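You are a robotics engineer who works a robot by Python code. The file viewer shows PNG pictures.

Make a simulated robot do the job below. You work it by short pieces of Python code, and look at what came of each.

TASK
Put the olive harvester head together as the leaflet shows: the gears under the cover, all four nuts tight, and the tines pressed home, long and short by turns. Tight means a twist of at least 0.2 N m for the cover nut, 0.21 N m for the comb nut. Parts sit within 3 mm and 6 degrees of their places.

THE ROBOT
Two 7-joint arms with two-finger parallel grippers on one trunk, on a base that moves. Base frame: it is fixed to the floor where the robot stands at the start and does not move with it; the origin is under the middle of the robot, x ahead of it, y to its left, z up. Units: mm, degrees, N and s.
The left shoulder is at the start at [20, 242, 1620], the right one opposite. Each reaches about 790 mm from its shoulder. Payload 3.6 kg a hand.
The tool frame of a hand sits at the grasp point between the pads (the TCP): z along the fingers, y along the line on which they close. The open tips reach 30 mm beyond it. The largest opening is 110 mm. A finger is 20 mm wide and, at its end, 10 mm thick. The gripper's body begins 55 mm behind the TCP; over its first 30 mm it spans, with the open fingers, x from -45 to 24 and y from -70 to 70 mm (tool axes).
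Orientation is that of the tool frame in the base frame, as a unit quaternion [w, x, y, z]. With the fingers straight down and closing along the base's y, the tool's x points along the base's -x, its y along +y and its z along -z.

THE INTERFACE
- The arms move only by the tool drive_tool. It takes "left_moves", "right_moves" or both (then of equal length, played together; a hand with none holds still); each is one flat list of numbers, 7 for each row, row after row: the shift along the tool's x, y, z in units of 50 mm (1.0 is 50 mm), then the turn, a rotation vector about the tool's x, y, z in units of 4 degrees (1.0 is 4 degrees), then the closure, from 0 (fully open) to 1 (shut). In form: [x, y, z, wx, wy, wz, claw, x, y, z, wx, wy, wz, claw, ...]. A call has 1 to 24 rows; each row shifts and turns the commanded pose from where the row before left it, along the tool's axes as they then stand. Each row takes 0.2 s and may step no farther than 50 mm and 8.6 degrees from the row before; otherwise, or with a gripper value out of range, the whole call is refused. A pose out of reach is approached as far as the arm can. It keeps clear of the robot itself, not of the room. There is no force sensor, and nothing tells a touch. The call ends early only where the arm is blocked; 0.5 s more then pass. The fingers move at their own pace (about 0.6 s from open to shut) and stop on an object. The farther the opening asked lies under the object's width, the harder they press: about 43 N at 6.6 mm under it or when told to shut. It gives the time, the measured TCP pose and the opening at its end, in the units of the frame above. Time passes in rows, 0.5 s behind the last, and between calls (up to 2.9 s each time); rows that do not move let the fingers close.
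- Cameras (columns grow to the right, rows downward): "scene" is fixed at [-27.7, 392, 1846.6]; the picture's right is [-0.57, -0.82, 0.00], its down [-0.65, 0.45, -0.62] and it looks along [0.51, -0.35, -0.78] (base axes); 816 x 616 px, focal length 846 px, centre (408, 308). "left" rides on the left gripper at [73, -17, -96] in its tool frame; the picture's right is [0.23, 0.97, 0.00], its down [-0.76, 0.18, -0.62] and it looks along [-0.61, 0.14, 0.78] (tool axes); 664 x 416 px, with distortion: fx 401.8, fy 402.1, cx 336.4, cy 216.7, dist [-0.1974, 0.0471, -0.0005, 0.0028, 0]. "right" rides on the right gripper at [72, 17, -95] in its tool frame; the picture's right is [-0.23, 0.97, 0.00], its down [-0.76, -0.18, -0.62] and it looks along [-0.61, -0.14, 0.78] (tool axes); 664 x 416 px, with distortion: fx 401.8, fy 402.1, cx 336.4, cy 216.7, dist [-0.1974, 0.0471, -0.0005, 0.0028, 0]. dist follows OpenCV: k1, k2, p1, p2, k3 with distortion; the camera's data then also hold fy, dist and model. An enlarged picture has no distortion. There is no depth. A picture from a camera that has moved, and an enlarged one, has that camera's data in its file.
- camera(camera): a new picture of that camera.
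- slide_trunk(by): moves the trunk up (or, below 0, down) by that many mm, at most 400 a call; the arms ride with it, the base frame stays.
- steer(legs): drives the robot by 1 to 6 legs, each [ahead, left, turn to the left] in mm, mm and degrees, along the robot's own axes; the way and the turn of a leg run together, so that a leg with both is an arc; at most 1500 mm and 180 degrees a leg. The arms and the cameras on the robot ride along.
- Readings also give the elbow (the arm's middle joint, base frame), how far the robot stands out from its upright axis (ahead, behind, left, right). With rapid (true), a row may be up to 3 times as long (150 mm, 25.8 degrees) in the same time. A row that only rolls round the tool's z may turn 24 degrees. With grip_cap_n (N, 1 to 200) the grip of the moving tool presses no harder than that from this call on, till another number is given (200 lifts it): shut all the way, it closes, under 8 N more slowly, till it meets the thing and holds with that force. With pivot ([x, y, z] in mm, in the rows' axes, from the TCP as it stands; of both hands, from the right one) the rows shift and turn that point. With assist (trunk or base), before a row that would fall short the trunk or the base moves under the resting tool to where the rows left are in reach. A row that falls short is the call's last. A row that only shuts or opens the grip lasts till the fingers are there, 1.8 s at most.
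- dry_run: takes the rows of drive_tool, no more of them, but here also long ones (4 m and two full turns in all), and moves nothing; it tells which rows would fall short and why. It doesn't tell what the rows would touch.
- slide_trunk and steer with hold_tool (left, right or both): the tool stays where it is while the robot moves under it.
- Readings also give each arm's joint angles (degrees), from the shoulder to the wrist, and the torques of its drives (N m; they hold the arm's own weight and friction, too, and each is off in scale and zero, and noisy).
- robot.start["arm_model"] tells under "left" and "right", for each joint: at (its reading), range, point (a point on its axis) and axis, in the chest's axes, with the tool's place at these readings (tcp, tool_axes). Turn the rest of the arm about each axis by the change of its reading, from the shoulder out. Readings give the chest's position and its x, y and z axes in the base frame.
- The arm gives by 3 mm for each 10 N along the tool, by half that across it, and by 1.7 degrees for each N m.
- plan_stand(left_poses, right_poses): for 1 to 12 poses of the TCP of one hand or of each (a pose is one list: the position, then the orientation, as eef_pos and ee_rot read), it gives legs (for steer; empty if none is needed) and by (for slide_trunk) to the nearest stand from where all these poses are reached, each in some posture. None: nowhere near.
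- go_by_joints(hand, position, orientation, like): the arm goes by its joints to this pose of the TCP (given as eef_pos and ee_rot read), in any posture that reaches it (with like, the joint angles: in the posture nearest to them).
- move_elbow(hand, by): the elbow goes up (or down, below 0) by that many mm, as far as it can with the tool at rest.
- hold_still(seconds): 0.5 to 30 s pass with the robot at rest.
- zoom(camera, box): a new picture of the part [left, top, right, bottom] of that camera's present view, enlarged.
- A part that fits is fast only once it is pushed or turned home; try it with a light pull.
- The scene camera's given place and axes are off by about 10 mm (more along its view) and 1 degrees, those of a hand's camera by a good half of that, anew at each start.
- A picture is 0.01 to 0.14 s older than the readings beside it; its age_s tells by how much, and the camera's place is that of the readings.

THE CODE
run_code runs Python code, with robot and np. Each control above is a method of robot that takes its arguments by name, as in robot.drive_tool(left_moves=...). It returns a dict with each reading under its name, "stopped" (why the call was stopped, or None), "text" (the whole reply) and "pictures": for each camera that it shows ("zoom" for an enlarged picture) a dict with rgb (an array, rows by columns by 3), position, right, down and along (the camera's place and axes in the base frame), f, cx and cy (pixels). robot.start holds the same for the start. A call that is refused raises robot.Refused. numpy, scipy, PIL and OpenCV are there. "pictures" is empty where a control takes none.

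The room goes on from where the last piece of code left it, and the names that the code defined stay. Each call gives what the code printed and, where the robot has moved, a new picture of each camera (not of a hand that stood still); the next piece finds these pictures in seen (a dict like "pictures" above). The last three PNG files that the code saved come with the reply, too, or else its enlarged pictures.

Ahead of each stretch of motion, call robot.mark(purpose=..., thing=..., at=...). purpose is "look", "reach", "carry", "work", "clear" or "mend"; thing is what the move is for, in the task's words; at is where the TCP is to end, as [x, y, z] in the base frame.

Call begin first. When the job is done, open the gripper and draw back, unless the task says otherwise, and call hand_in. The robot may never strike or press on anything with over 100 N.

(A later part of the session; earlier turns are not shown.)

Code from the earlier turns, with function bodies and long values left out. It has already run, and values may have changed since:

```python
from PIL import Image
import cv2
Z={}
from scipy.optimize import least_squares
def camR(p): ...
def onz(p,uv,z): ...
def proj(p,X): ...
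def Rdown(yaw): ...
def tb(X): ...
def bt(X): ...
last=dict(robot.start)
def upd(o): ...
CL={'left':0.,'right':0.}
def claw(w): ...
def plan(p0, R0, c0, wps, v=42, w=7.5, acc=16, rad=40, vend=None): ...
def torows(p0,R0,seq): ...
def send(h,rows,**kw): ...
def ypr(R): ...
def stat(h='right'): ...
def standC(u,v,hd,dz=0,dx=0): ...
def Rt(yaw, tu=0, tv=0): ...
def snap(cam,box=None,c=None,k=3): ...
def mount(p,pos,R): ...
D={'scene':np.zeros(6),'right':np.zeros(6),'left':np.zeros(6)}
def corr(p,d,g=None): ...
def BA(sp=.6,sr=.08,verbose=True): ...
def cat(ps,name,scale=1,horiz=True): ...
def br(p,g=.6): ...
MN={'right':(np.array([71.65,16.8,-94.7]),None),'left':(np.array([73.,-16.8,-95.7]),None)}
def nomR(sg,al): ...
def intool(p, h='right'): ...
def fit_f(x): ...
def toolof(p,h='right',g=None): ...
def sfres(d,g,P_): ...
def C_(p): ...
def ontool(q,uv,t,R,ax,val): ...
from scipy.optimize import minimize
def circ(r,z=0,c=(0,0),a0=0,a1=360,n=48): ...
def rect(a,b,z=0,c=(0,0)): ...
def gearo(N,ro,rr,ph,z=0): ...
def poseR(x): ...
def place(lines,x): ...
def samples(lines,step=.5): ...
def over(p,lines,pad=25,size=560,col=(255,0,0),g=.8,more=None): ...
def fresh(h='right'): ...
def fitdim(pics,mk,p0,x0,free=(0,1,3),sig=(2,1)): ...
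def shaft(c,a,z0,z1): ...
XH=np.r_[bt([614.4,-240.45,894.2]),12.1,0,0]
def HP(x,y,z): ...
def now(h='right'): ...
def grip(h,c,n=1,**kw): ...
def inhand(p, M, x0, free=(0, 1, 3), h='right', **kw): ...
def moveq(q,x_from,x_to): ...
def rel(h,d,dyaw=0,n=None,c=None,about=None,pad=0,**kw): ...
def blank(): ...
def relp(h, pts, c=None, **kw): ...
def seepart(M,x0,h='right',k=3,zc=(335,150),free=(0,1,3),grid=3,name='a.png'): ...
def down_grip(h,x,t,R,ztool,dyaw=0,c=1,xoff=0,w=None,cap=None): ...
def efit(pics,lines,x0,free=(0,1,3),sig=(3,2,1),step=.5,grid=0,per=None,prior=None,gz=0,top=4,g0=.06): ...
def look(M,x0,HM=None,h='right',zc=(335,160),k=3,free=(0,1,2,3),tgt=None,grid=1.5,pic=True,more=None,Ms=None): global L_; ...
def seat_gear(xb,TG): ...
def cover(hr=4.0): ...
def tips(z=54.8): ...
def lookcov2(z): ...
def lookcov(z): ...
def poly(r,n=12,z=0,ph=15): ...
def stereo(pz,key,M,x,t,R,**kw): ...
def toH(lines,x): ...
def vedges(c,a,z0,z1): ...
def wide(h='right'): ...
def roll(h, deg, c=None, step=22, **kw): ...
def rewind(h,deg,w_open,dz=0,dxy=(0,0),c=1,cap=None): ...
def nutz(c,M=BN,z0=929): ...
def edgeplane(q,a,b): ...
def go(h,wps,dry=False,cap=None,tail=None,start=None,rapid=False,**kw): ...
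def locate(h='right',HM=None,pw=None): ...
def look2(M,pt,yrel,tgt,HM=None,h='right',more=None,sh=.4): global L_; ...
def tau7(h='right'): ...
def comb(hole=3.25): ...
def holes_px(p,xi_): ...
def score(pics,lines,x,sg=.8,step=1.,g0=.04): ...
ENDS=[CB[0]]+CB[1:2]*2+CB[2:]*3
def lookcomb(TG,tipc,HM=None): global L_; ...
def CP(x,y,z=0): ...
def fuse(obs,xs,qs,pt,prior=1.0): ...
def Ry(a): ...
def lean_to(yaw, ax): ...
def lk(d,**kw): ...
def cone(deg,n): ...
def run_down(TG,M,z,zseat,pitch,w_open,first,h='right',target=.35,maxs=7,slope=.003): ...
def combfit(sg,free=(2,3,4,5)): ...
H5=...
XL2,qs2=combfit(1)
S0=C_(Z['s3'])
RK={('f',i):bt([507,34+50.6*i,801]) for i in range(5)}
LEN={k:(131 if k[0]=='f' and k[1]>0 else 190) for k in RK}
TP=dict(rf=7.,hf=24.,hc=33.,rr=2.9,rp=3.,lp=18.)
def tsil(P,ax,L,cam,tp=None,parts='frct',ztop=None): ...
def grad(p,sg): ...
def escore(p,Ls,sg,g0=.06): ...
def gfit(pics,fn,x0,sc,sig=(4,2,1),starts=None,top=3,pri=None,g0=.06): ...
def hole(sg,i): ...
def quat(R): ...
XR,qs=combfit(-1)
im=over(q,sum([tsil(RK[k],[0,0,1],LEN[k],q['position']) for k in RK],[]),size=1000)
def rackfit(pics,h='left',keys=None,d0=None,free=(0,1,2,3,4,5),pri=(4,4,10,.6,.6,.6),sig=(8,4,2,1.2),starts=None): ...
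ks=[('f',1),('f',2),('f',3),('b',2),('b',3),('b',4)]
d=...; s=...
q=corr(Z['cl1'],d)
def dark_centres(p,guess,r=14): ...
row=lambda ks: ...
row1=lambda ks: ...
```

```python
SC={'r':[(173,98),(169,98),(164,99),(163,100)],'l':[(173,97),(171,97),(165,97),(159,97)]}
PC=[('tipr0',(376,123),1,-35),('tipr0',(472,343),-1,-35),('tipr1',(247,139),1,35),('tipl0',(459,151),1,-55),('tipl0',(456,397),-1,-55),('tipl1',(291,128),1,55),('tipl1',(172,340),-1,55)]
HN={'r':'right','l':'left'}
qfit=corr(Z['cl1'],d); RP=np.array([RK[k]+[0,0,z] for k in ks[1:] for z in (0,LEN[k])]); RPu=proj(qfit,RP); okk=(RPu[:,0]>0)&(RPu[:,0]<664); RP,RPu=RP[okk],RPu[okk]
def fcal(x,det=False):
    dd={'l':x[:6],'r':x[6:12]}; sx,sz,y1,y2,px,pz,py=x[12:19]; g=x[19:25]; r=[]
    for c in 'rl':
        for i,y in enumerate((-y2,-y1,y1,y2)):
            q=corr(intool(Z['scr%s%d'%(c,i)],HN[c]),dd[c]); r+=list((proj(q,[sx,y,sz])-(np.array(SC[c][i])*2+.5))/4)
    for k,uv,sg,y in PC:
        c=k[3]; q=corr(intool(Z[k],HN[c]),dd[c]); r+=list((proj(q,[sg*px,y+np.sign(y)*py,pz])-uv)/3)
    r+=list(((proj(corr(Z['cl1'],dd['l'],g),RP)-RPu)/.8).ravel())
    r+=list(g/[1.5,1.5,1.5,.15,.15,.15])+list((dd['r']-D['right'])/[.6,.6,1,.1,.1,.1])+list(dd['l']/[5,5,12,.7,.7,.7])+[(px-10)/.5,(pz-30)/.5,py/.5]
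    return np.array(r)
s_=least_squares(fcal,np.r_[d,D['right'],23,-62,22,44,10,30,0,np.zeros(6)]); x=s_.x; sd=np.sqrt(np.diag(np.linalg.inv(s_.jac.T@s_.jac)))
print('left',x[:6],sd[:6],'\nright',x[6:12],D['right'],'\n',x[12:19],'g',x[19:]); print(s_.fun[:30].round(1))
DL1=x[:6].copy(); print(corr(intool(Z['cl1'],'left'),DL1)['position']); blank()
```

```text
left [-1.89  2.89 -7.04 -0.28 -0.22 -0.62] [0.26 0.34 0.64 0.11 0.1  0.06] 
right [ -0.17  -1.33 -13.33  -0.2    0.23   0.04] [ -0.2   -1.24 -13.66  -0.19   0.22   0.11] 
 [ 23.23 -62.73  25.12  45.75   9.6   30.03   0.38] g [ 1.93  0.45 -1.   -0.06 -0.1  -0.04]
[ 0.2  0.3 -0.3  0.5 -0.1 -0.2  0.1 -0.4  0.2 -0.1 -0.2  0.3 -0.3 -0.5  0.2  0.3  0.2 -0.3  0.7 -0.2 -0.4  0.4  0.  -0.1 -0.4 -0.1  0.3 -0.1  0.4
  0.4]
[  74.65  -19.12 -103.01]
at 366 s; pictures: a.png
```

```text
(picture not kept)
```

```python
D['left']=DL1.copy()
robot.mark(purpose='reach',thing='short tine',at=[*map(float,bt([608,172,1088]))])
o=upd(robot.steer(legs=[[-12,-58,-24.3]])); print(o['stopped'],last['robot x, y, heading'],tb(np.r_[last['robot x, y, heading'][:2],0]))
stat('left'); stat('right'); print(last['chest position'],last['stands out']); blank()
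```

```text
None [339.5, -314.0, 11.9] [ 266.8  -377.72    0.  ]
left t 367.7 pos [ 563.   293.8 1088.8] uvz [ 611.78  170.33 1088.8 ] yaw,tilt [12.18 -1.1  -0.58] w 109.9 
  q [21.6, 75.5, -39.6, 84.3, 103.2, -85.9, 28.8] tau [5.92, 10.47, 8.02, 0.88, 0.19, -0.11, -0.15]
right t 367.7 pos [ 688.6 -349.9 1278.7] uvz [ 600.8  -485.42 1278.7 ] yaw,tilt [-172.09   -0.21    0.15] w 70.0 
  q [97.9, 34.6, -96.2, 122.9, 126.0, -102.3, -56.1] tau [14.1, -1.6, 6.02, -1.12, -0.04, -0.12, 0.01]
[341.5, -313.3, 1460.4] [435.0, 296.0, 620.0, 456.0]
at 368 s; pictures: scene, right, left, a.png
```

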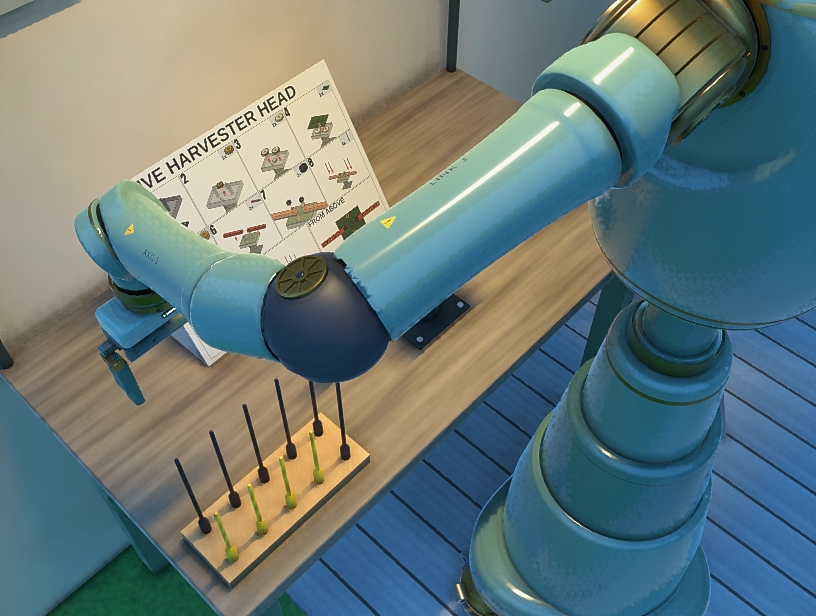

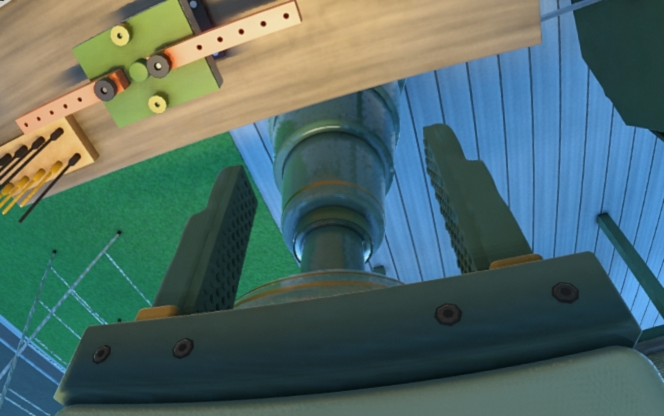

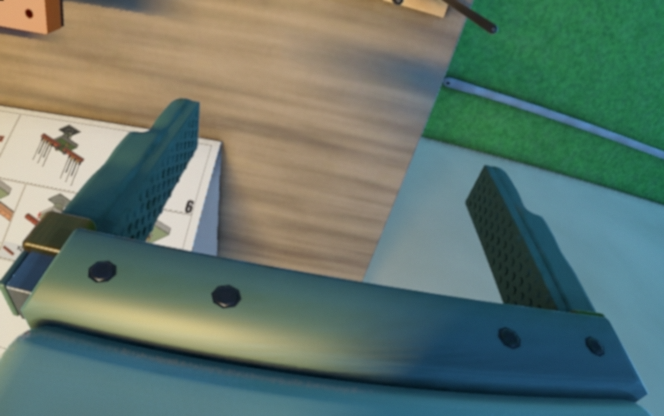

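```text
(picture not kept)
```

```python
Rp=Rt(88,9,31); cp=bt([440,-685,1090]); tcam=corr(intool(Z['cr1w'],'right'),D['right'])
Pp=cp-Rp@tcam['position']; print('park',tb(Pp),'wrist',tb(Pp-190*Rp[:,2]))
qq=dict(tcam); qq.update(position=cp,right=Rp@tcam['right'],down=Rp@tcam['down'],along=Rp@tcam['along'])
print([(sg,i,proj(qq,hole(sg,i)).round()) for sg in(-1,1) for i in(1,5)], proj(qq,hole(-1,5)+[0,0,60]))
YW=-30; RD=Rdown(YW)
top=lambda k:RK[k]+[0,0,LEN[k]]
go('right',[(Pp,Rp,0)],dry=True)
k=('f',1)
go('left',[(top(k)+[0,0,125],RD,claw(24)),(top(k)+[0,0,50],RD,claw(24))],dry=True)
for hs in [hole(-1,4)+[0,0,125],hole(-1,5)+[0,0,185]]:
    go('left',[(top(k)+[0,0,125],RD,claw(24)),(top(k),RD,1),(top(k)+[0,0,225],RD,1),(hs+bt([-45,80,50]),RD,1),(hs+[0,0,30],RD,1),(hs,RD,1),(hs+[0,0,60],RD,1),(top(('f',4))+[0,0,150],RD,1),(top(('f',4)),RD,1)],dry=True)
print(robot.dry_run(left_moves=[0,0,0,0,0,0,0])['text'][:600])
```

```text
park [ 489.85 -569.47 1045.14] wrist [ 461.55 -666.92 1205.78]
[(-1, 1, array([316., 206.])), (-1, 5, array([259., 171.])), (1, 1, array([374., 241.])), (1, 5, array([394., 254.]))] [261.75 239.84]
17 rows: every row is in reach
10 rows: every row is in reach
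50 rows: left hand would fall short: row 13, 14 (row 13: the arm would meet the other arm; short by 8.0 mm and 0.0 degrees; another posture of the arm reaches the last pose; with assist the robot looks for a place from which the rows are in reach)
51 rows: left hand would fall short: row 13, 14, 15 (row 13: the arm would meet the other arm; short by 29.0 mm and 0.0 degrees; another posture of the arm reaches the last pose; with assist the robot looks for a place from which the rows are in reach)
every row is in reach
at 368 s; pictures: scene
```

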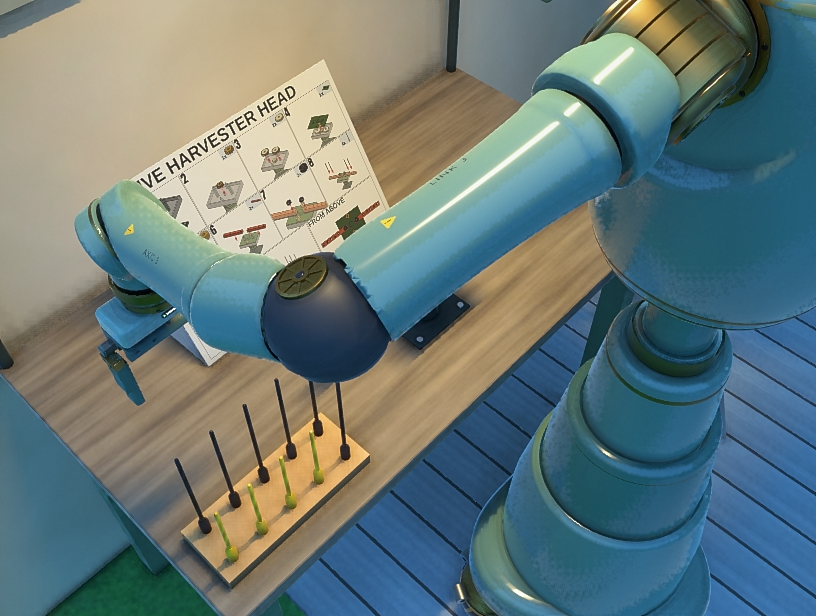

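```python
Rp=Rt(88,10,34); cp=bt([438,-685,1088]); Pp=cp-Rp@tcam['position']; print('park',tb(Pp))
CM={h:now(h) for h in('left','right')}; LOG=[]
def mv(wps,h='left',dry=False,other=None,tail=None,pre=None,**kw):
    # like go, but from the tracked commanded pose
    p0,R0=CM[h]; seq=(pre or [])
    s0=(seq[-1] if seq else (p0,R0,CL[h]))
    seq=seq+(plan(*s0,wps,**kw) if wps else [])
    if tail: seq=seq+[(seq[-1][0]+np.array(d,float),seq[-1][1],seq[-1][2] if c is None else c) for d,c in tail]
    return run(seq,h,dry,other)
def run(seq,h='left',dry=False,other=None,**k2):
    p0,R0=CM[h]; rows=torows(p0,R0,seq)
    if dry:
        idx=np.unique(np.round(np.linspace(0,len(seq)-1,24)).astype(int)); t=robot.dry_run(**{h+'_moves':sum(torows(p0,R0,[seq[i] for i in idx]),[])})['text'].split('\n')[0]; print(len(seq),'rows:',t); return 'every row' in t
    if other:
        h2,seq2=other; r2=torows(*CM[h2],seq2); n=max(len(rows),len(r2)); assert n<=24
        rows+= [[0]*6+[rows[-1][6]]]*(n-len(rows)); r2+=[[0]*6+[r2[-1][6]]]*(n-len(r2))
        o=upd(robot.drive_tool(**{h+'_moves':sum(rows,[]),h2+'_moves':sum(r2,[])})); CL[h]=rows[-1][6]; CL[h2]=r2[-1][6]; CM[h2]=seq2[-1][:2]; print(o['text'].split('\n')[0][:200],o['stopped'])
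    else: o=send(h,rows,**k2)
    if o.get('bad') or o['stopped']: CM[h]=now(h); raise RuntimeError('move fell short')
    CM[h]=seq[-1][:2]; p,R=now(h); LOG.append((CM[h],(p,R)))
    print('%d rows t=%.1f cmd'%(len(rows),last['t']),tb(CM[h][0]).round(1),'read-cmd',tb(p-CM[h][0]).round(1),(ypr(R)-ypr(CM[h][1])).round(2),'w',last[h+'_grip_width'],'q',np.round(last[h+'_joint angles']).astype(int).tolist()); return o
k=('f',1)
robot.mark(purpose='reach',thing='short tine',at=[*map(float,top(k))])
seqR=plan(*CM['right'],CL['right'],[(Pp,Rp,0)])
mv([(top(k)+[0,0,125],RD,claw(24)),(top(k)+[0,0,45],RD,claw(24))],other=('right',seqR))
stat('right')
Z['h1']=snap('left',box=[60,0,580,326]); q=C_(Z['h1'])
over(q,sum([tsil(RK[k],[0,0,1],LEN[k],q['position']) for k in RK],[]),size=1000).save('a.png')
```

```text
park [ 488.63 -567.33 1050.13]
t: 371.4 None
17 rows t=371.4 cmd [506.9  83.4 975.1] read-cmd [ 0.1 -1.7  0.5] [ 0.28 -0.22  0.24] w 24.0 q [3, 76, -49, 101, 76, -58, 2]
right t 371.4 pos [ 593.2 -455.  1049.5] uvz [ 485.64 -568.39 1049.5 ] yaw,tilt [87.35  9.33 33.92] w 107.8 
  q [38.6, 70.8, -95.6, 129.7, 45.7, -32.1, 5.6] tau [5.83, 4.28, 3.02, 4.29, -0.04, 0.4, -0.07]
at 371 s; pictures: scene, right, left, a.png
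```

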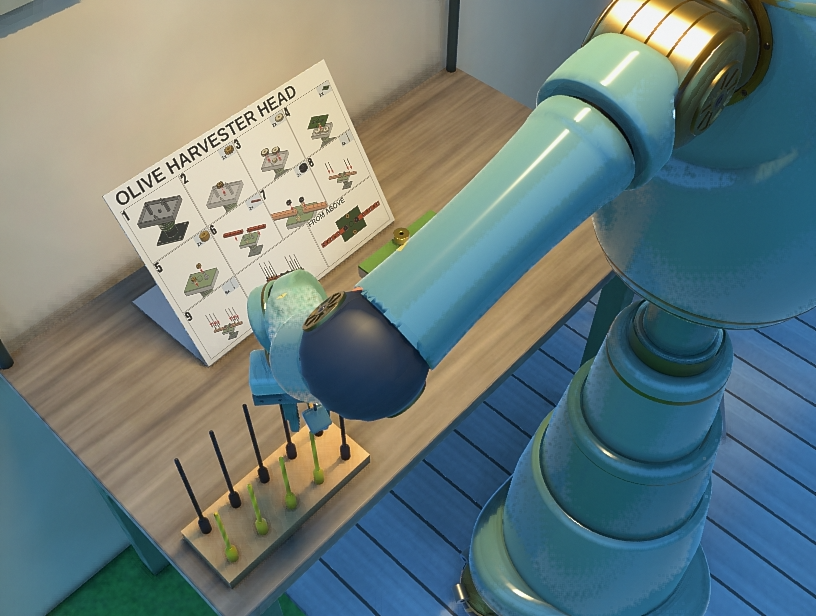

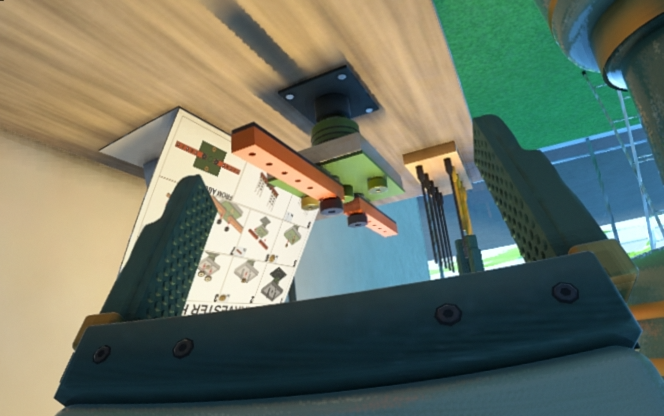

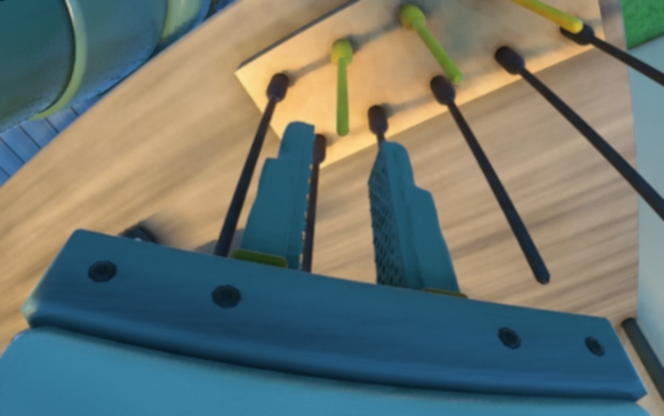

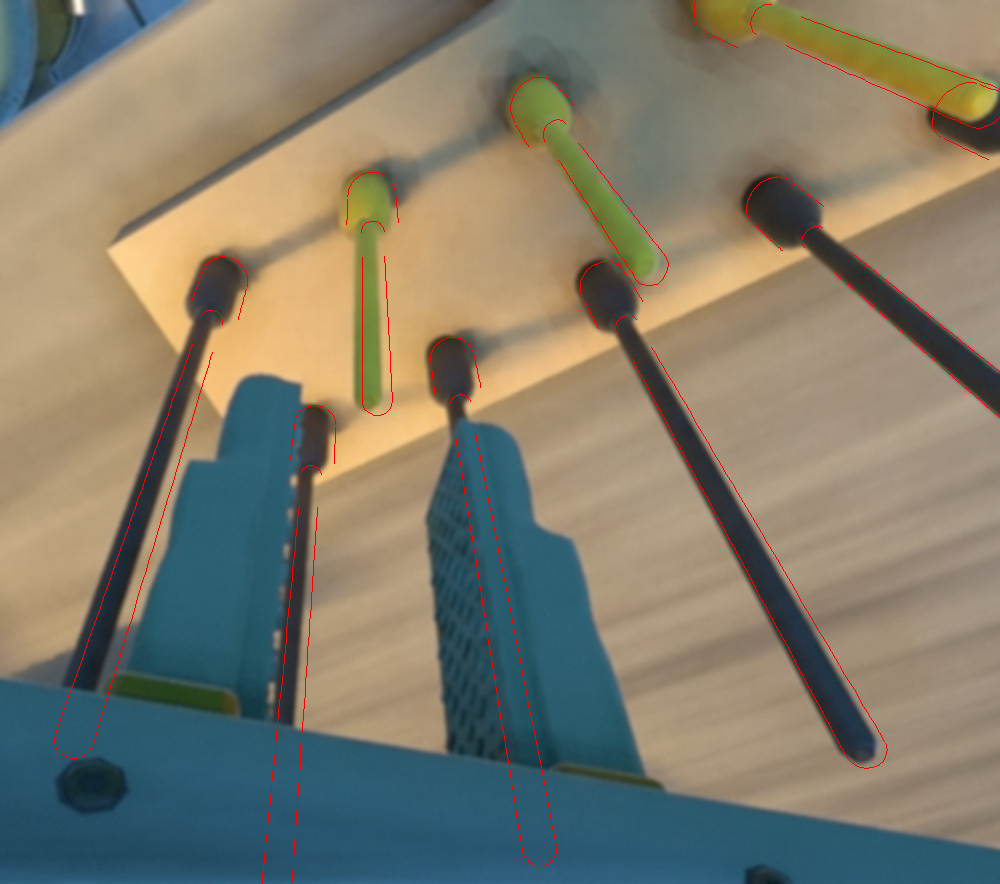

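```python
def camfit(p,fn,h='left',g0=None,pri=(2,2,2,.3,.3,.3),sig=(5,2.5,1.2),starts=None,gg=.06):
    g0=np.zeros(6) if g0 is None else np.array(g0,float); c=starts or [g0]; pri=np.array(pri,float)
    for sg in sig:
        grad(p,sg)
        def f(g):
            q=corr(p,D[h],g); return -escore(q,fn(q),sg,gg)+.001*(((g-g0)/pri)**2).sum()
        rs=sorted((minimize(f,y,method='Nelder-Mead',options=dict(initial_simplex=np.vstack([y,y+np.diag([1,1,1.5,.15,.15,.15])*.3*sg]),xatol=.01,fatol=2e-5,maxfev=900)) for y in c),key=lambda r:r.fun); c=[r.x for r in rs[:2]]
    g=rs[0].x; return g,-rs[0].fun
INR=list(RK)
def rackpose(k,pic=True):
    p=snap('left',box=[60,0,580,326]); fn=lambda q:sum([tsil(RK[j],[0,0,1],LEN[j],q['position'],parts='frt') for j in INR]+([rack_lines] if len(INR)<5 else []),[])
    g,s=camfit(p,fn,starts=[np.r_[a,b,0,0,0,0.] for a,b in((0,0),(2,2),(2,-2),(-2,2),(-2,-2))]); t,R=toolof(p,'left',g); q=corr(p,D['left'],g)
    print('g',g,round(s,2),'tool',tb(t),ypr(R),'\n tine top in tool',R.T@(top(k)-t),'axis',np.degrees(R.T@[0,0,-1])[:2],'act-cmd',tb(t-CM['left'][0]),ypr(R)-ypr(CM['left'][1]))
    if pic: over(q,fn(q),size=900).save('a.png')
    return t,R,q
t,R,q=rackpose(k)
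```

```text
g [ 1.21  1.45  0.21  0.05 -0.04 -0.11] 0.38 tool [508.35  82.69 975.78] [-29.8   -0.21   0.3 ] 
 tine top in tool [ 1.27 -0.44 45.69] axis [-0.36 -0.08] act-cmd [ 1.41 -0.76  0.68] [ 0.2  -0.21  0.3 ]
at 371 s; pictures: a.png
```

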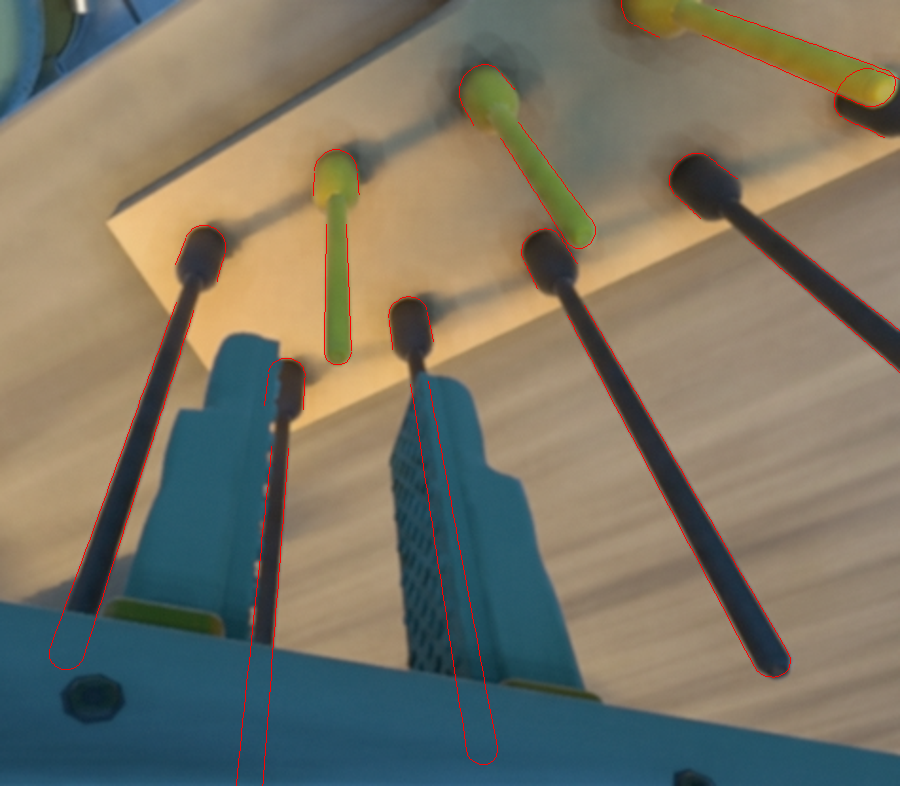

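```python
ZT=4.0
off=t-CM['left'][0]; OFF={'rack':off.copy()}
pg=top(k)+[0,0,ZT]-off
mv([(pg+[0,0,20],RD,None),(pg,RD,None)],v=20,acc=10,vend=7,rad=8,tail=[((0,0,0),None),((0,0,0),1)])
tg,Rg=now('left')
robot.mark(purpose='carry',thing='short tine',at=[*map(float,hole(-1,4)+[0,0,133])])
mv([(pg+[0,0,45],RD,1)],v=16,acc=7)
Z['i1']=snap('left',c=(335,95),k=2.2); Z['i1s']=snap('scene',c=proj(S0,RK[k]+[0,0,45]),k=6)
cat([Z['i1'],Z['i1s']],'a.png')
```

```text
7 rows t=373.1 cmd [505.5  84.2 933.4] read-cmd [-0.1 -1.7  1. ] [ 0.3  -0.11 -0.06] w 4.4 q [3, 69, -50, 93, 74, -56, -2]
5 rows t=374.4 cmd [505.5  84.2 978.4] read-cmd [-0.  -0.7  0.8] [ 0.32 -0.09 -0.08] w 4.4 q [2, 77, -49, 101, 76, -58, 2]
at 374 s; pictures: scene, left, a.png
```

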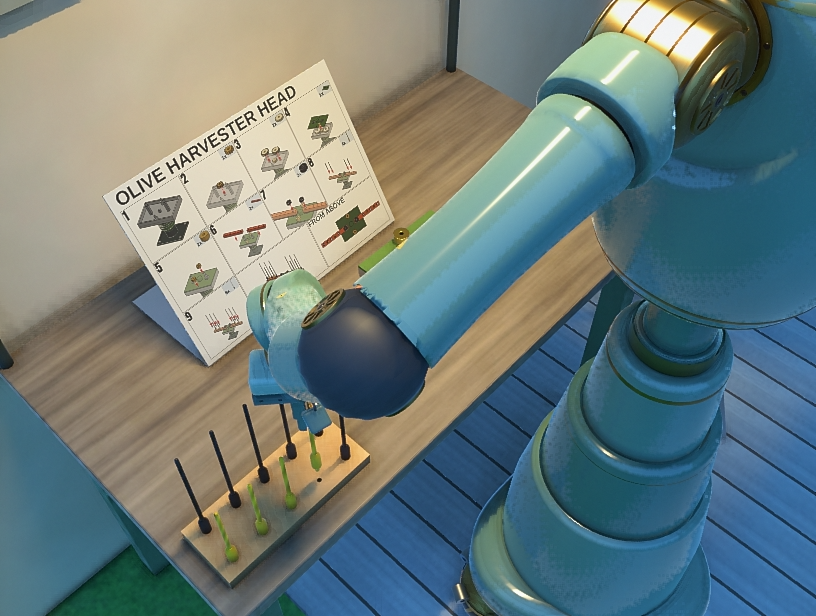

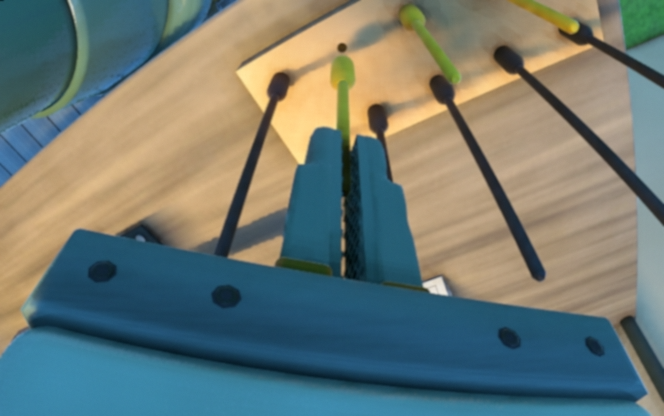

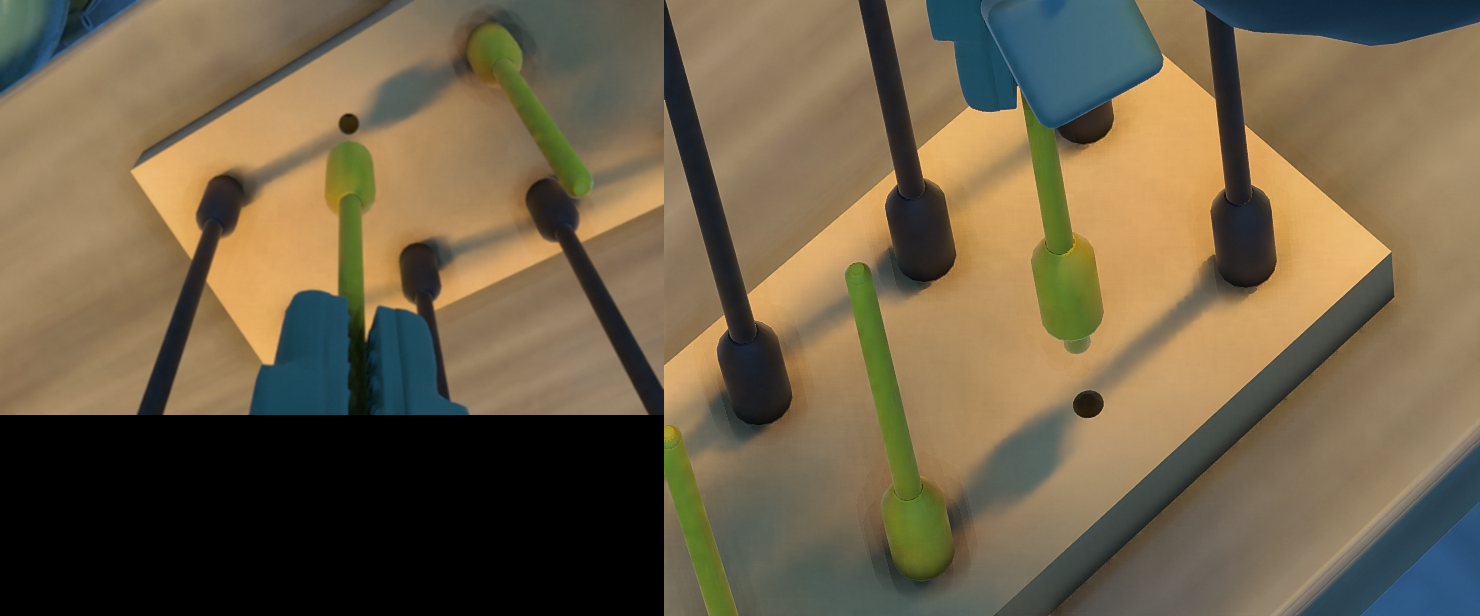

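```python
INR.remove(k)
t,R,qw=rackpose(('f',2),pic=False)
pz=snap('left',c=(342,85),k=4); gq=None
def samecam(pz,qw):
    q=dict(pz); q.update({a:qw[a] for a in('position','right','down','along')}); return q
print(np.abs(camR(pz)-camR(Z['i1'])).max(), pz['position']-Z['i1']['position'])
qz=samecam(pz,qw); qs=C_(Z['i1s'])
fn=lambda x,p:tsil(x[:3],[np.radians(x[3]),np.radians(x[4]),1],129.1,p['position'],parts='frc',ztop=95)
x0=np.r_[RK[k]+[0,0,45],0,0]
x,s=gfit([qz,qs],fn,x0,[1,1,1.5,.5,.5],pri=np.array([3,3,3,1,1])); print(tb(x[:3]),x[3:],s,'in tool',R.T@(x[:3]-t))
R0_=C_(snap('right')); pr=snap('right',c=proj(R0_,x[:3]),k=6); qr=C_(pr)
fn2=lambda y,p:tsil(x[:3],[np.radians(x[3]),np.radians(x[4]),1],129.1,p['position'],dict(TP,rp=y[0],lp=y[1]),parts='p')
y,s=gfit([qs],fn2,[2.9,13],[.3,2],sig=(2,1)); print('peg',y,s)
cat([over(qz,fn(x,qz),size=600),over(qs,fn(x,qs)+fn2(y,qs),size=600),over(qr,tsil(x[:3],[0,0,1],129.1,qr['position'],dict(TP,rp=y[0],lp=y[1]),parts='fp'),size=600,pad=50)],'a.png')
```

```text
g [ 2.13  1.19 -0.84  0.13 -0.06 -0.01] 0.35 tool [507.42  83.38 978.7 ] [-29.71  -0.03   0.04] 
 tine top in tool [33.6  36.97 48.64] axis [-0.05 -0.01] act-cmd [ 1.9  -0.82  0.28] [ 0.29 -0.03  0.04]
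0.0 [0. 0. 0.]
[507.26  83.59 844.44] [-1.02  0.34] 0.4992741963117447 in tool [  0.14   0.01 134.26]
peg [ 2.78 15.27] 0.31760421524035587
at 374 s; pictures: a.png
```

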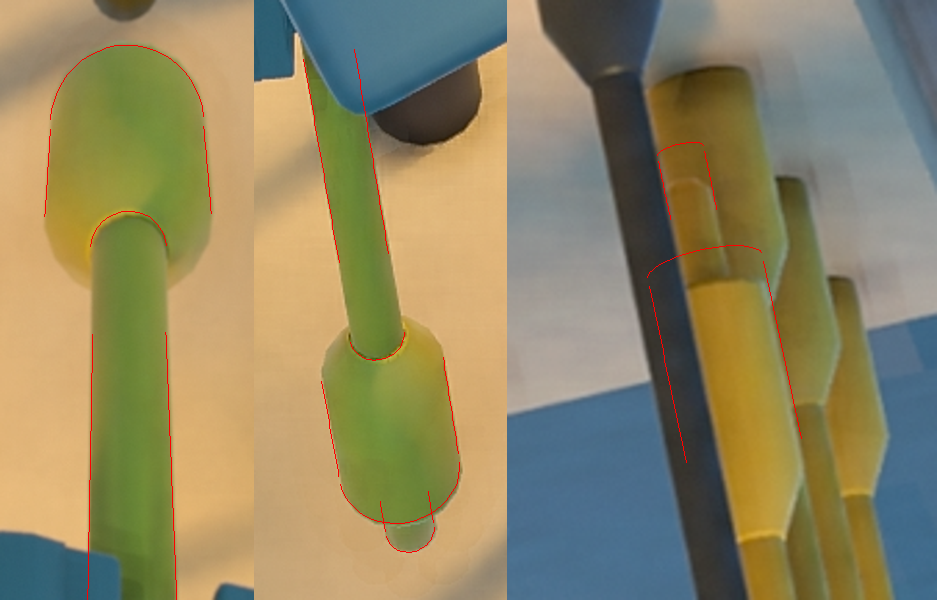

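```python
TP.update(rp=2.85,lp=15.)
def resamp(lines,step=1.5):
    out=[]
    for L in lines:
        s=np.r_[0,np.cumsum(np.linalg.norm(np.diff(L,axis=0),axis=1))]; P_=[L[0]]
        for a,b in zip(L[:-1],L[1:]):
            n=max(1,int(round(np.linalg.norm(b-a)/step))); P_+=[a+(b-a)*(j+1)/n for j in range(n)]
        out.append(np.array(P_))
    return out
print([ (len(L),L.min(0).round(1).tolist(),L.max(0).round(1).tolist()) for L in ENDS]); print([(len(L),L.min(0).round(1).tolist(),L.max(0).round(1).tolist()) for L in H5])
zt=134.0; HG=hole(-1,4); ph=HG+[0,0,zt+15+7]-OFF['rack']
wps=[(pg+[0,0,228],RD,1),(ph+[0,0,25],RD,1),(ph,RD,1)]
if mv(wps,dry=True): mv(wps,vend=10)
Z['w_l']=snap('left',box=[60,0,580,326]); Z['w_r']=snap('right',box=[210,110,410,250])
cat([Z['w_l'],Z['w_r']],'a.png')
```

```text
[(5, [-15.8, -12.0, 0.0], [166.8, 12.0, 0.0]), (5, [-5.2, -5.2, 0.0], [5.2, 5.2, 0.0]), (5, [-5.2, -5.2, 0.0], [5.2, 5.2, 0.0]), (25, [46.6, -3.2, 0.0], [53.1, 3.2, 0.0]), (25, [72.6, -3.2, 0.0], [79.1, 3.2, 0.0]), (25, [98.6, -3.2, 0.0], [105.0, 3.2, 0.0]), (25, [124.5, -3.2, 0.0], [131.0, 3.2, 0.0]), (25, [150.4, -3.2, 0.0], [157.0, 3.2, 0.0]), (25, [46.6, -3.2, 0.0], [53.1, 3.2, 0.0]), (25, [72.6, -3.2, 0.0], [79.1, 3.2, 0.0]), (25, [98.6, -3.2, 0.0], [105.0, 3.2, 0.0]), (25, [124.5, -3.2, 0.0], [131.0, 3.2, 0.0]), (25, [150.4, -3.2, 0.0], [157.0, 3.2, 0.0]), (25, [46.6, -3.2, 0.0], [53.1, 3.2, 0.0]), (25, [72.6, -3.2, 0.0], [79.1, 3.2, 0.0]), (25, [98.6, -3.2, 0.0], [105.0, 3.2, 0.0]), (25, [124.5, -3.2, 0.0], [131.0, 3.2, 0.0]), (25, [150.4, -3.2, 0.0], [157.0, 3.2, 0.0])]
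[(5, [-60.9, -79.5, 17.9], [59.1, 80.3, 17.9]), (5, [-60.9, -79.5, 17.9], [59.1, 80.3, 17.9]), (13, [34.7, -12.1, 33.0], [58.9, 12.1, 33.0]), (49, [43.3, -3.5, 33.0], [50.3, 3.5, 33.0]), (13, [34.7, -12.1, 33.0], [58.9, 12.1, 33.0]), (49, [43.3, -3.5, 33.0], [50.3, 3.5, 33.0]), (13, [-59.1, -12.3, 32.7], [-34.5, 12.3, 32.7]), (49, [-50.3, -3.5, 32.7], [-43.3, 3.5, 32.7]), (13, [-59.1, -12.3, 32.7], [-34.5, 12.3, 32.7]), (49, [-50.3, -3.5, 32.7], [-43.3, 3.5, 32.7]), (5, [-12.4, 23.5, 43.9], [15.4, 206.6, 44.2]), (25, [-2.3, 86.1, 44.0], [4.2, 92.6, 44.0]), (25, [-1.7, 112.1, 44.0], [4.8, 118.6, 44.1]), (25, [-1.2, 138.1, 44.1], [5.3, 144.6, 44.1]), (25, [-0.7, 164.0, 44.1], [5.8, 170.5, 44.1]), (25, [-0.2, 190.0, 44.1], [6.3, 196.5, 44.2])]
20 rows: every row is in reach
21 rows t=379.0 cmd [ 612.1 -407.1 1093.2] read-cmd [ 1.9 -2.5  0.1] [ 0.35 -0.07  0.03] w 4.4 q [43, 4, -67, 92, 89, -131, 78]
at 379 s; pictures: scene, left, a.png
```

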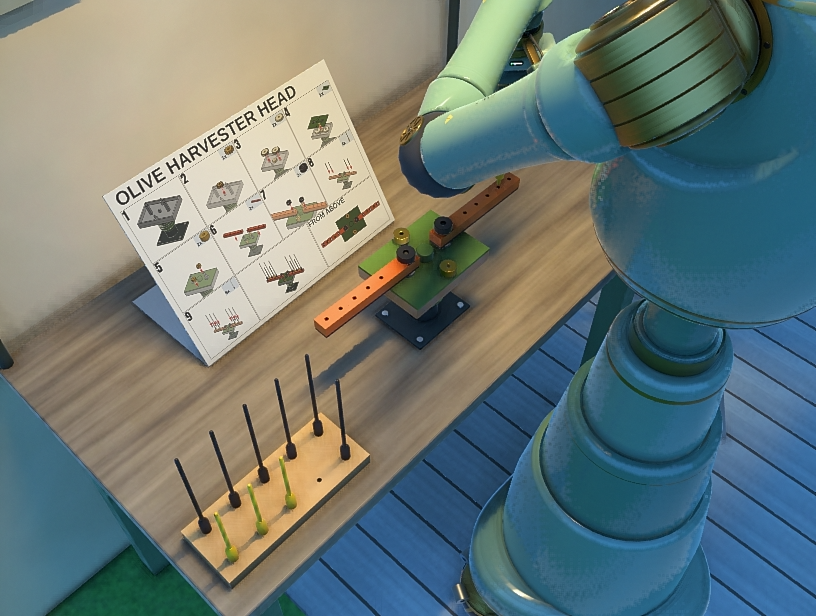

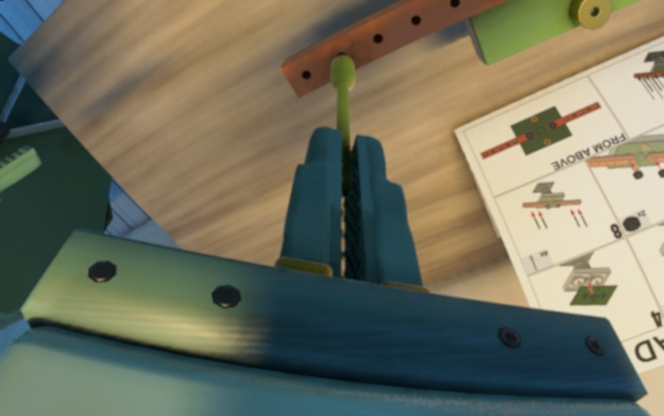

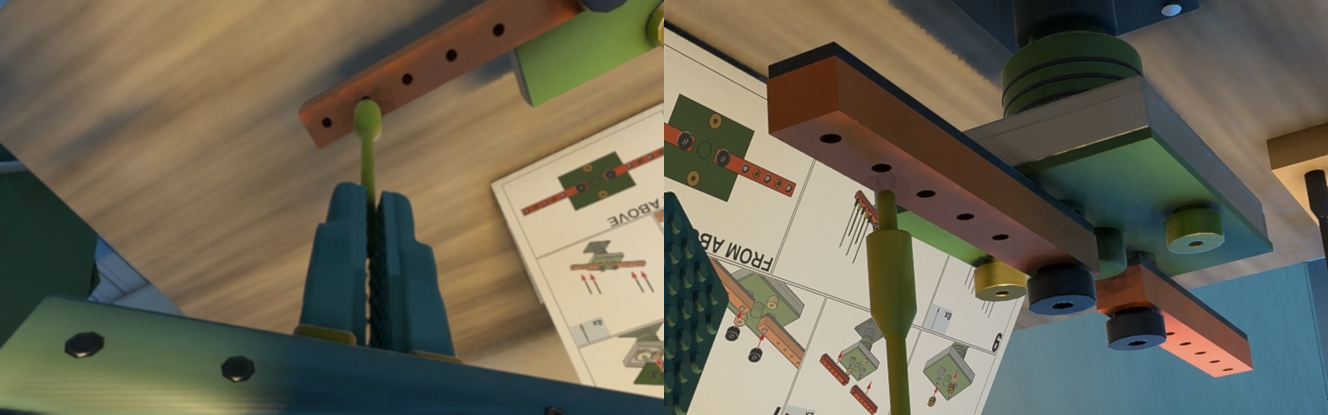

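```python
FILLED=set()
def holeL(sg,i,r=3.25): c=hole(sg,i); th=np.linspace(0,2*np.pi,25)[:,None]; return c+r*(np.cos(th)*[1,0,0]+np.sin(th)*[0,1,0])
def combL(sg,skip=(),w=2):
    X=XL2 if sg>0 else XR
    return resamp(place([ENDS[0]],X),3)+[holeL(sg,i) for i in range(1,6) if (sg,i) not in FILLED and (sg,i) not in skip]*w+[tsil_ for tsil_ in []]
COVL=resamp(place([H5[0],H5[2],H5[3],H5[6],H5[7]],XH),3)
GR={'right':np.zeros(6)}
def tineL(q,j,parts='f'): return tsil(hole(*j)+[0,0,SEAT],[0,0,1],189.2 if j[1]%2 else 129.1,q['position'],parts=parts)
SEAT=0.
def obs_right(first=False):
    p=snap('right',box=[215,115,410,250])
    fn=lambda q:combL(-1)+combL(1)+COVL
    st=[GR['right']+[0,0,0,a,b,c] for a,b,c in([(0,0,0)]+([(.3,0,0),(-.3,0,0),(0,.3,0),(0,-.3,0),(0,0,.3),(0,0,-.3)] if first else []))]
    g,s=camfit(p,fn,'right',starts=st,sig=(5,2.5,1.2)); q=corr(p,D['right'],g); return q,g,s,fn
def recentre(p,q0,fn,sig=(5,2.5,1.2),rng=.2):
    # p: zoom from the same camera; shift only its aim so that the model fits
    q=samecam(p,q0); [grad(q,sg) for sg in sig]; Ls=fn(q); best=None
    def qq(y): r=dict(q); r['cx']=q['cx']+y[0]; r['cy']=q['cy']+y[1]; return r
    n=np.radians(rng)*q['f']; y=min(([a,b] for a in np.linspace(-n,n,7) for b in np.linspace(-n,n,7)),key=lambda y:-escore(qq(y),Ls,sig[0]))
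    for sg in sig: r=minimize(lambda y:-escore(qq(y),Ls,sg),y,method='Nelder-Mead',options=dict(initial_simplex=np.vstack([y,y+np.eye(2)*sg*.5]),xatol=.02,fatol=1e-5)); y=r.x
    return qq(y),y,-r.fun
qR,g,s,fnR=obs_right(True); print('right',g,s,tb(qR['position']))
pl=snap('left',box=[240,0,560,200]); fnL=lambda q:combL(-1,skip=[(-1,4)])+COVL
gl,s=camfit(pl,fnL,'left',starts=[np.r_[a,b,0,0,0,0.] for a,b in((0,0),(2,2),(2,-2),(-2,2),(-2,-2))]); qL=corr(pl,D['left'],gl); t,R=toolof(pl,'left',gl); print('left',gl,s,tb(t),ypr(R))
cat([over(qR,fnR(qR),size=700),over(qL,fnL(qL),size=600)],'a.png')
zr=samecam(snap('right',c=proj(C_(snap('right')),HG+[0,0,22]),k=6),qR); zl=samecam(snap('left',c=(342,75),k=4),qL)
def fnT(x,p,L=129.1): return tsil(x[:3],[np.radians(x[3]),np.radians(x[4]),1],L,p['position'],parts='frc' if p['cam']=='left' else 'fpr',ztop=95)
x0=np.r_[t+R@[0,0,zt],0,0]
x,s=gfit([zl,zr],fnT,x0,[1,1,1.5,.5,.5],pri=np.array([3,3,3,1,1])); tip=x[:3]-15*np.array([np.radians(x[3]),np.radians(x[4]),1])
print('ferrule',tb(x[:3]),'tilt',tb([x[3],x[4],0]),s,'in tool',R.T@(x[:3]-t),'tip-hole',tb(tip-HG))
cat([over(zl,fnT(x,zl),size=600,more=combL(-1),pad=60),over(zr,fnT(x,zr),size=600,more=combL(-1),pad=90)],'b.png')
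```

```text
right [-1.92 -0.21 -1.3   0.02 -0.23  0.08] 0.5790348875202807 [ 434.77 -686.4  1087.15]
left [-0.7   2.28  0.7   0.16  0.01  0.02] 0.2811358069858834 [ 614.08 -407.77 1094.27] [-29.62  -0.09   0.21]
ferrule [ 613.17 -406.74  961.09] tilt [-0.22 -0.15  0.  ] 0.31931182440756123 in tool [  0.87  -0.05 133.18] tip-hole [-0.32  1.15  8.25]
at 379 s; pictures: a.png, b.png
```

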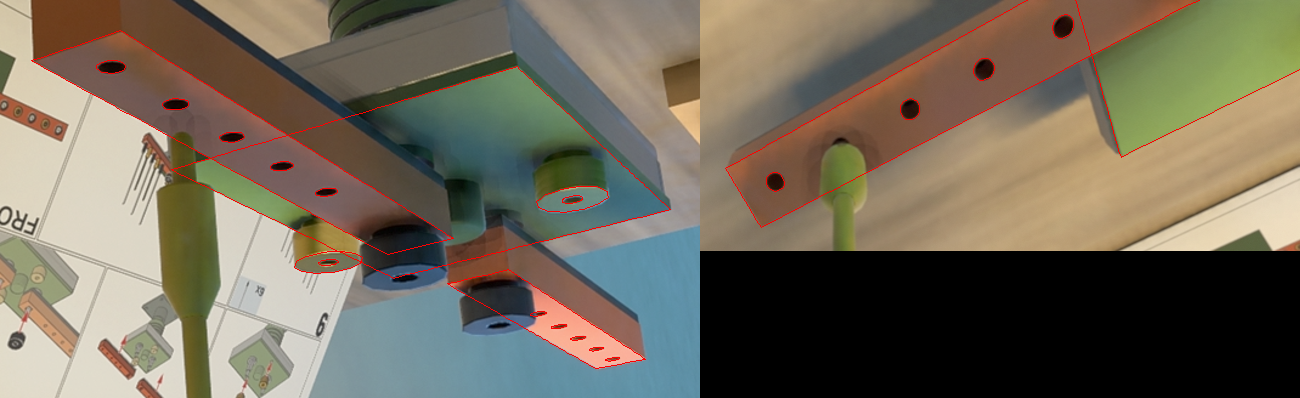

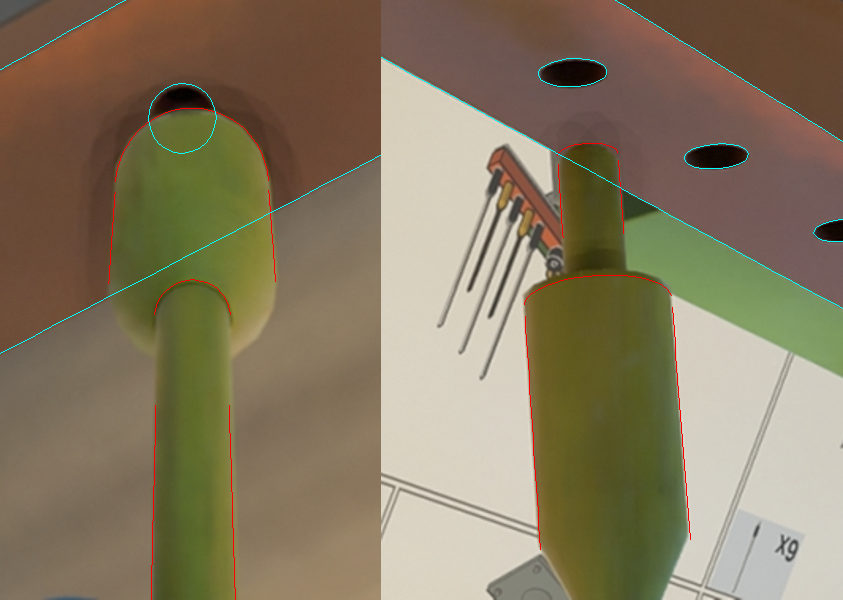

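```python
TP.update(rp=2.9,lp=14.5)
def tlook(j,L,x0=None,pic=True,near=True):
    global qR,qL,zl,zr,TL
    HG=hole(*j); p=snap('right',box=[215,115,410,250]); 
    fnR=lambda q:combL(-1)+combL(1)+COVL+sum([tineL(q,jj) for jj in FILLED],[])
    g0=np.r_[TL['rpos']-p['position']-0,0,0,0] if False else GR['right']
    # start from the last fitted camera, which rests
    p2=samecam(p,qR); 
    qs_=[]
    for sg in (4,2,1.2):
        grad(p2,sg)
    y=np.zeros(6)
    for sg in (4,2,1.2):
        f=lambda g:-escore(corr(p2,np.zeros(6),g),fnR(p2),sg)+.001*((g/[1.5,1.5,1.5,.2,.2,.2])**2).sum()
        Ls=fnR(p2); f=lambda g:-escore(corr(p2,np.zeros(6),g),Ls,sg)+.001*((g/[1.5,1.5,1.5,.2,.2,.2])**2).sum()
        r=minimize(f,y,method='Nelder-Mead',options=dict(initial_simplex=np.vstack([y,y+np.diag([1,1,1,.15,.15,.15])*.25*sg]),xatol=.01,fatol=2e-5,maxfev=900)); y=r.x
    qR=corr(p2,np.zeros(6),y); sR=-r.fun
    pl=snap('left',box=[200,0,520,200]); 
    Ll=combL(-1,skip=[j])+combL(1,skip=[j])+COVL; fnL=lambda q:Ll+sum([tineL(q,jj,'frt') for jj in FILLED if jj[0]==j[0]],[])
    gl,sL=camfit(pl,fnL,'left',starts=[np.r_[a,b,0,0,0,0.] for a,b in((0,0),(2,2),(2,-2),(-2,2),(-2,-2))]); qL=corr(pl,D['left'],gl); t,R=toolof(pl,'left',gl)
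    zt=L+ZT; xg=t+R@TL.get('in',np.array([0,0,zt])) if x0 is None else x0
    zr=samecam(snap('right',c=proj(dict(qR,f=401.8,fy=402.1,cx=336.4,cy=216.7,dist=[-0.1974,0.0471,-0.0005,0.0028,0]),HG+[0,0,16]),k=6),qR); zl=samecam(snap('left',c=(342,65 if L<150 else 55),k=4),qL)
    # line up each close picture on the holes and edges next to the target
    zr,yr,s1=recentre(zr,qR,lambda q:combL(j[0],skip=[] if near else [j])+sum([tineL(q,jj) for jj in FILLED if jj[0]==j[0]],[]),sig=(2,1.2),rng=.03)
    zl,yl,s2=recentre(zl,qL,lambda q:combL(j[0],skip=[j])+sum([tineL(q,jj,'frt') for jj in FILLED if jj[0]==j[0]],[]),sig=(2,1.2),rng=.03)
    up=xg[2]-HG[2]>13
    fT=lambda x,p:tsil(x[:3],[np.radians(x[3]),np.radians(x[4]),1],L,p['position'],parts='frc' if p['cam']=='left' else ('fpr' if up else 'fr'),ztop=95)
    x0=np.r_[xg,0,0]
    x,s=gfit([zl,zr],fT,x0,[1,1,1.5,.5,.5],pri=np.array([3,3,3,.7,.7]),starts=[x0+[a,b,c,0,0] for a in(-2,-1,0,1,2) for b in(-2,-1,0,1,2) for c in(-2,0,2)]); tip=x[:3]-TP['lp']*np.array([np.radians(x[3]),np.radians(x[4]),1])
    TL.update(x=x,t=t,R=R,tip=tip); TL['in']=R.T@(x[:3]-t)
    print('R cam',y.round(2),round(sR,2),yr.round(1),'L',round(sL,2),yl.round(1),'tool',tb(t),ypr(R),'act-cmd',tb(t-CM['left'][0]))
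    print('tilt',tb([x[3],x[4],0])[:2],round(s,2),'in tool',TL['in'],'TIP-HOLE',tb(tip-HG),'ferrule gap',round(x[2]-HG[2],2))
    if pic:
        a=over(zl,fT(x,zl)[:3]+[holeL(*j)],size=480,more=combL(j[0]),pad=110,g=.7); b=over(zr,fT(x,zr)[:3]+[holeL(*j)],size=480,more=combL(j[0]),pad=70,g=.7)
        c=over(zr,fT(x,zr)[:3]+[holeL(*j)],size=480,pad=70,g=.6,col=None) if False else None
        cat([a,b],'a.png')
    else: blank()
    return tip-HG
TL={'in':R.T@(x[:3]-t)}
def nudge(pts,c=None):
    p0,R0=CM['left']; return run([(p0+np.array(d,float),R0,CL['left'] if c is None else c) for d in pts])
e=-(tip-HG)*[.85,.85,0]
nudge([e+[0,0,-2.5],e+[0,0,-5],e+[0,0,-6]])
d=tlook((-1,4),129.1)
```

```text
3 rows t=379.8 cmd [ 612.4 -408.1 1087.2] read-cmd [ 2.1 -1.   1.1] [ 0.34 -0.08  0.06] w 4.4 q [42, 4, -67, 91, 87, -130, 76]
R cam [-0.18 -0.02 -0.11 -0.   -0.05 -0.01] 0.58 [0.  0.2] L 0.17 [0.3 0.5] tool [ 614.72 -407.97 1088.36] [-29.65  -0.09   0.2 ] act-cmd [2.31 0.09 1.19]
tilt [-0.03 -0.24] 0.31 in tool [  0.81  -0.08 133.85] TIP-HOLE [0.32 0.89 2.16] ferrule gap 16.66
at 380 s; pictures: scene, left, a.png
```

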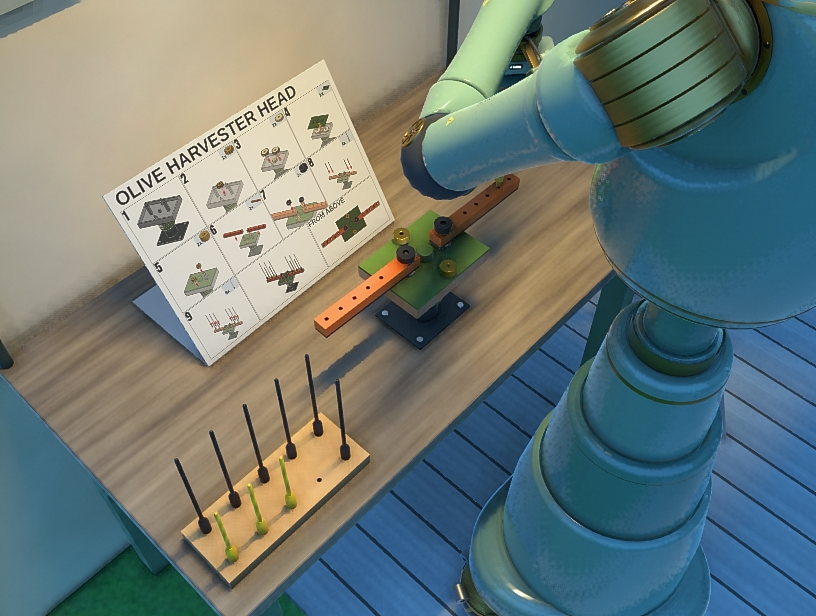

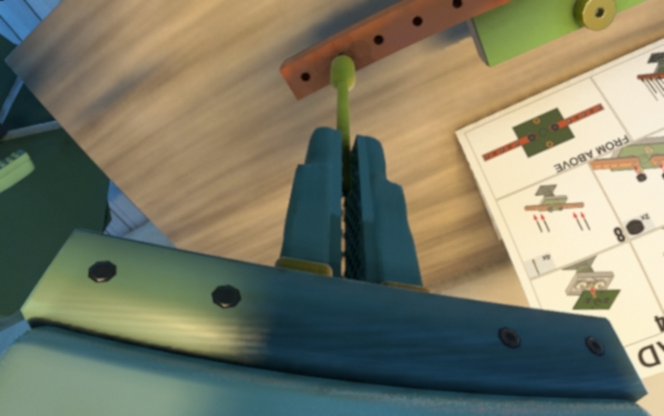

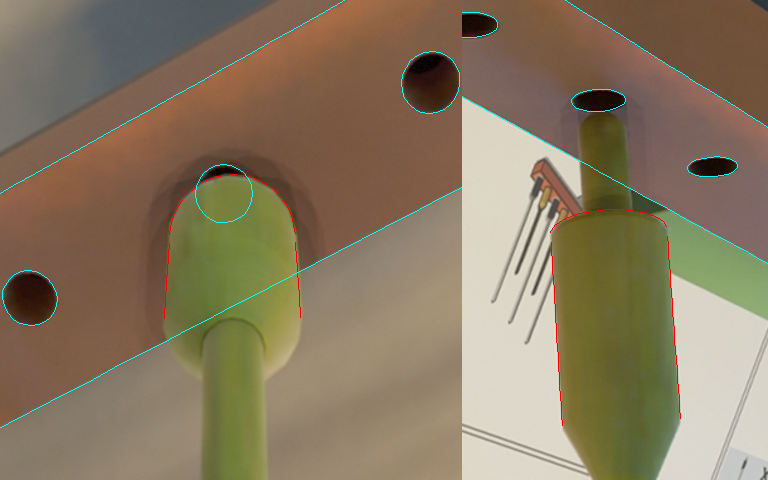

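```python
e=-d*[.9,.9,0]
nudge([e+[0,0,-1],e+[0,0,-3],e+[0,0,-5.5],e+[0,0,-8]])
print(last['left_joint torques'])
d=tlook((-1,4),129.1)
```

```text
4 rows t=380.9 cmd [ 612.1 -408.9 1079.2] read-cmd [ 1.3 -1.2  1.6] [0.25 0.09 0.15] w 4.4 q [42, 3, -68, 90, 85, -128, 75]
[7.8, -4.49, 4.73, 2.98, 0.21, 0.08, -0.11]
R cam [-0.17  0.26  0.09 -0.02 -0.05  0.01] 0.56 [-0.1 -0. ] L 0.17 [0.2 0.5] tool [ 613.67 -409.07 1081.61] [-29.69   0.09   0.28] act-cmd [ 1.55 -0.2   2.45]
tilt [-0.23 -0.37] 0.28 in tool [  0.71   0.09 134.17] TIP-HOLE [-0.07  0.08 -4.9 ] ferrule gap 9.6
at 381 s; pictures: scene, left, a.png
```

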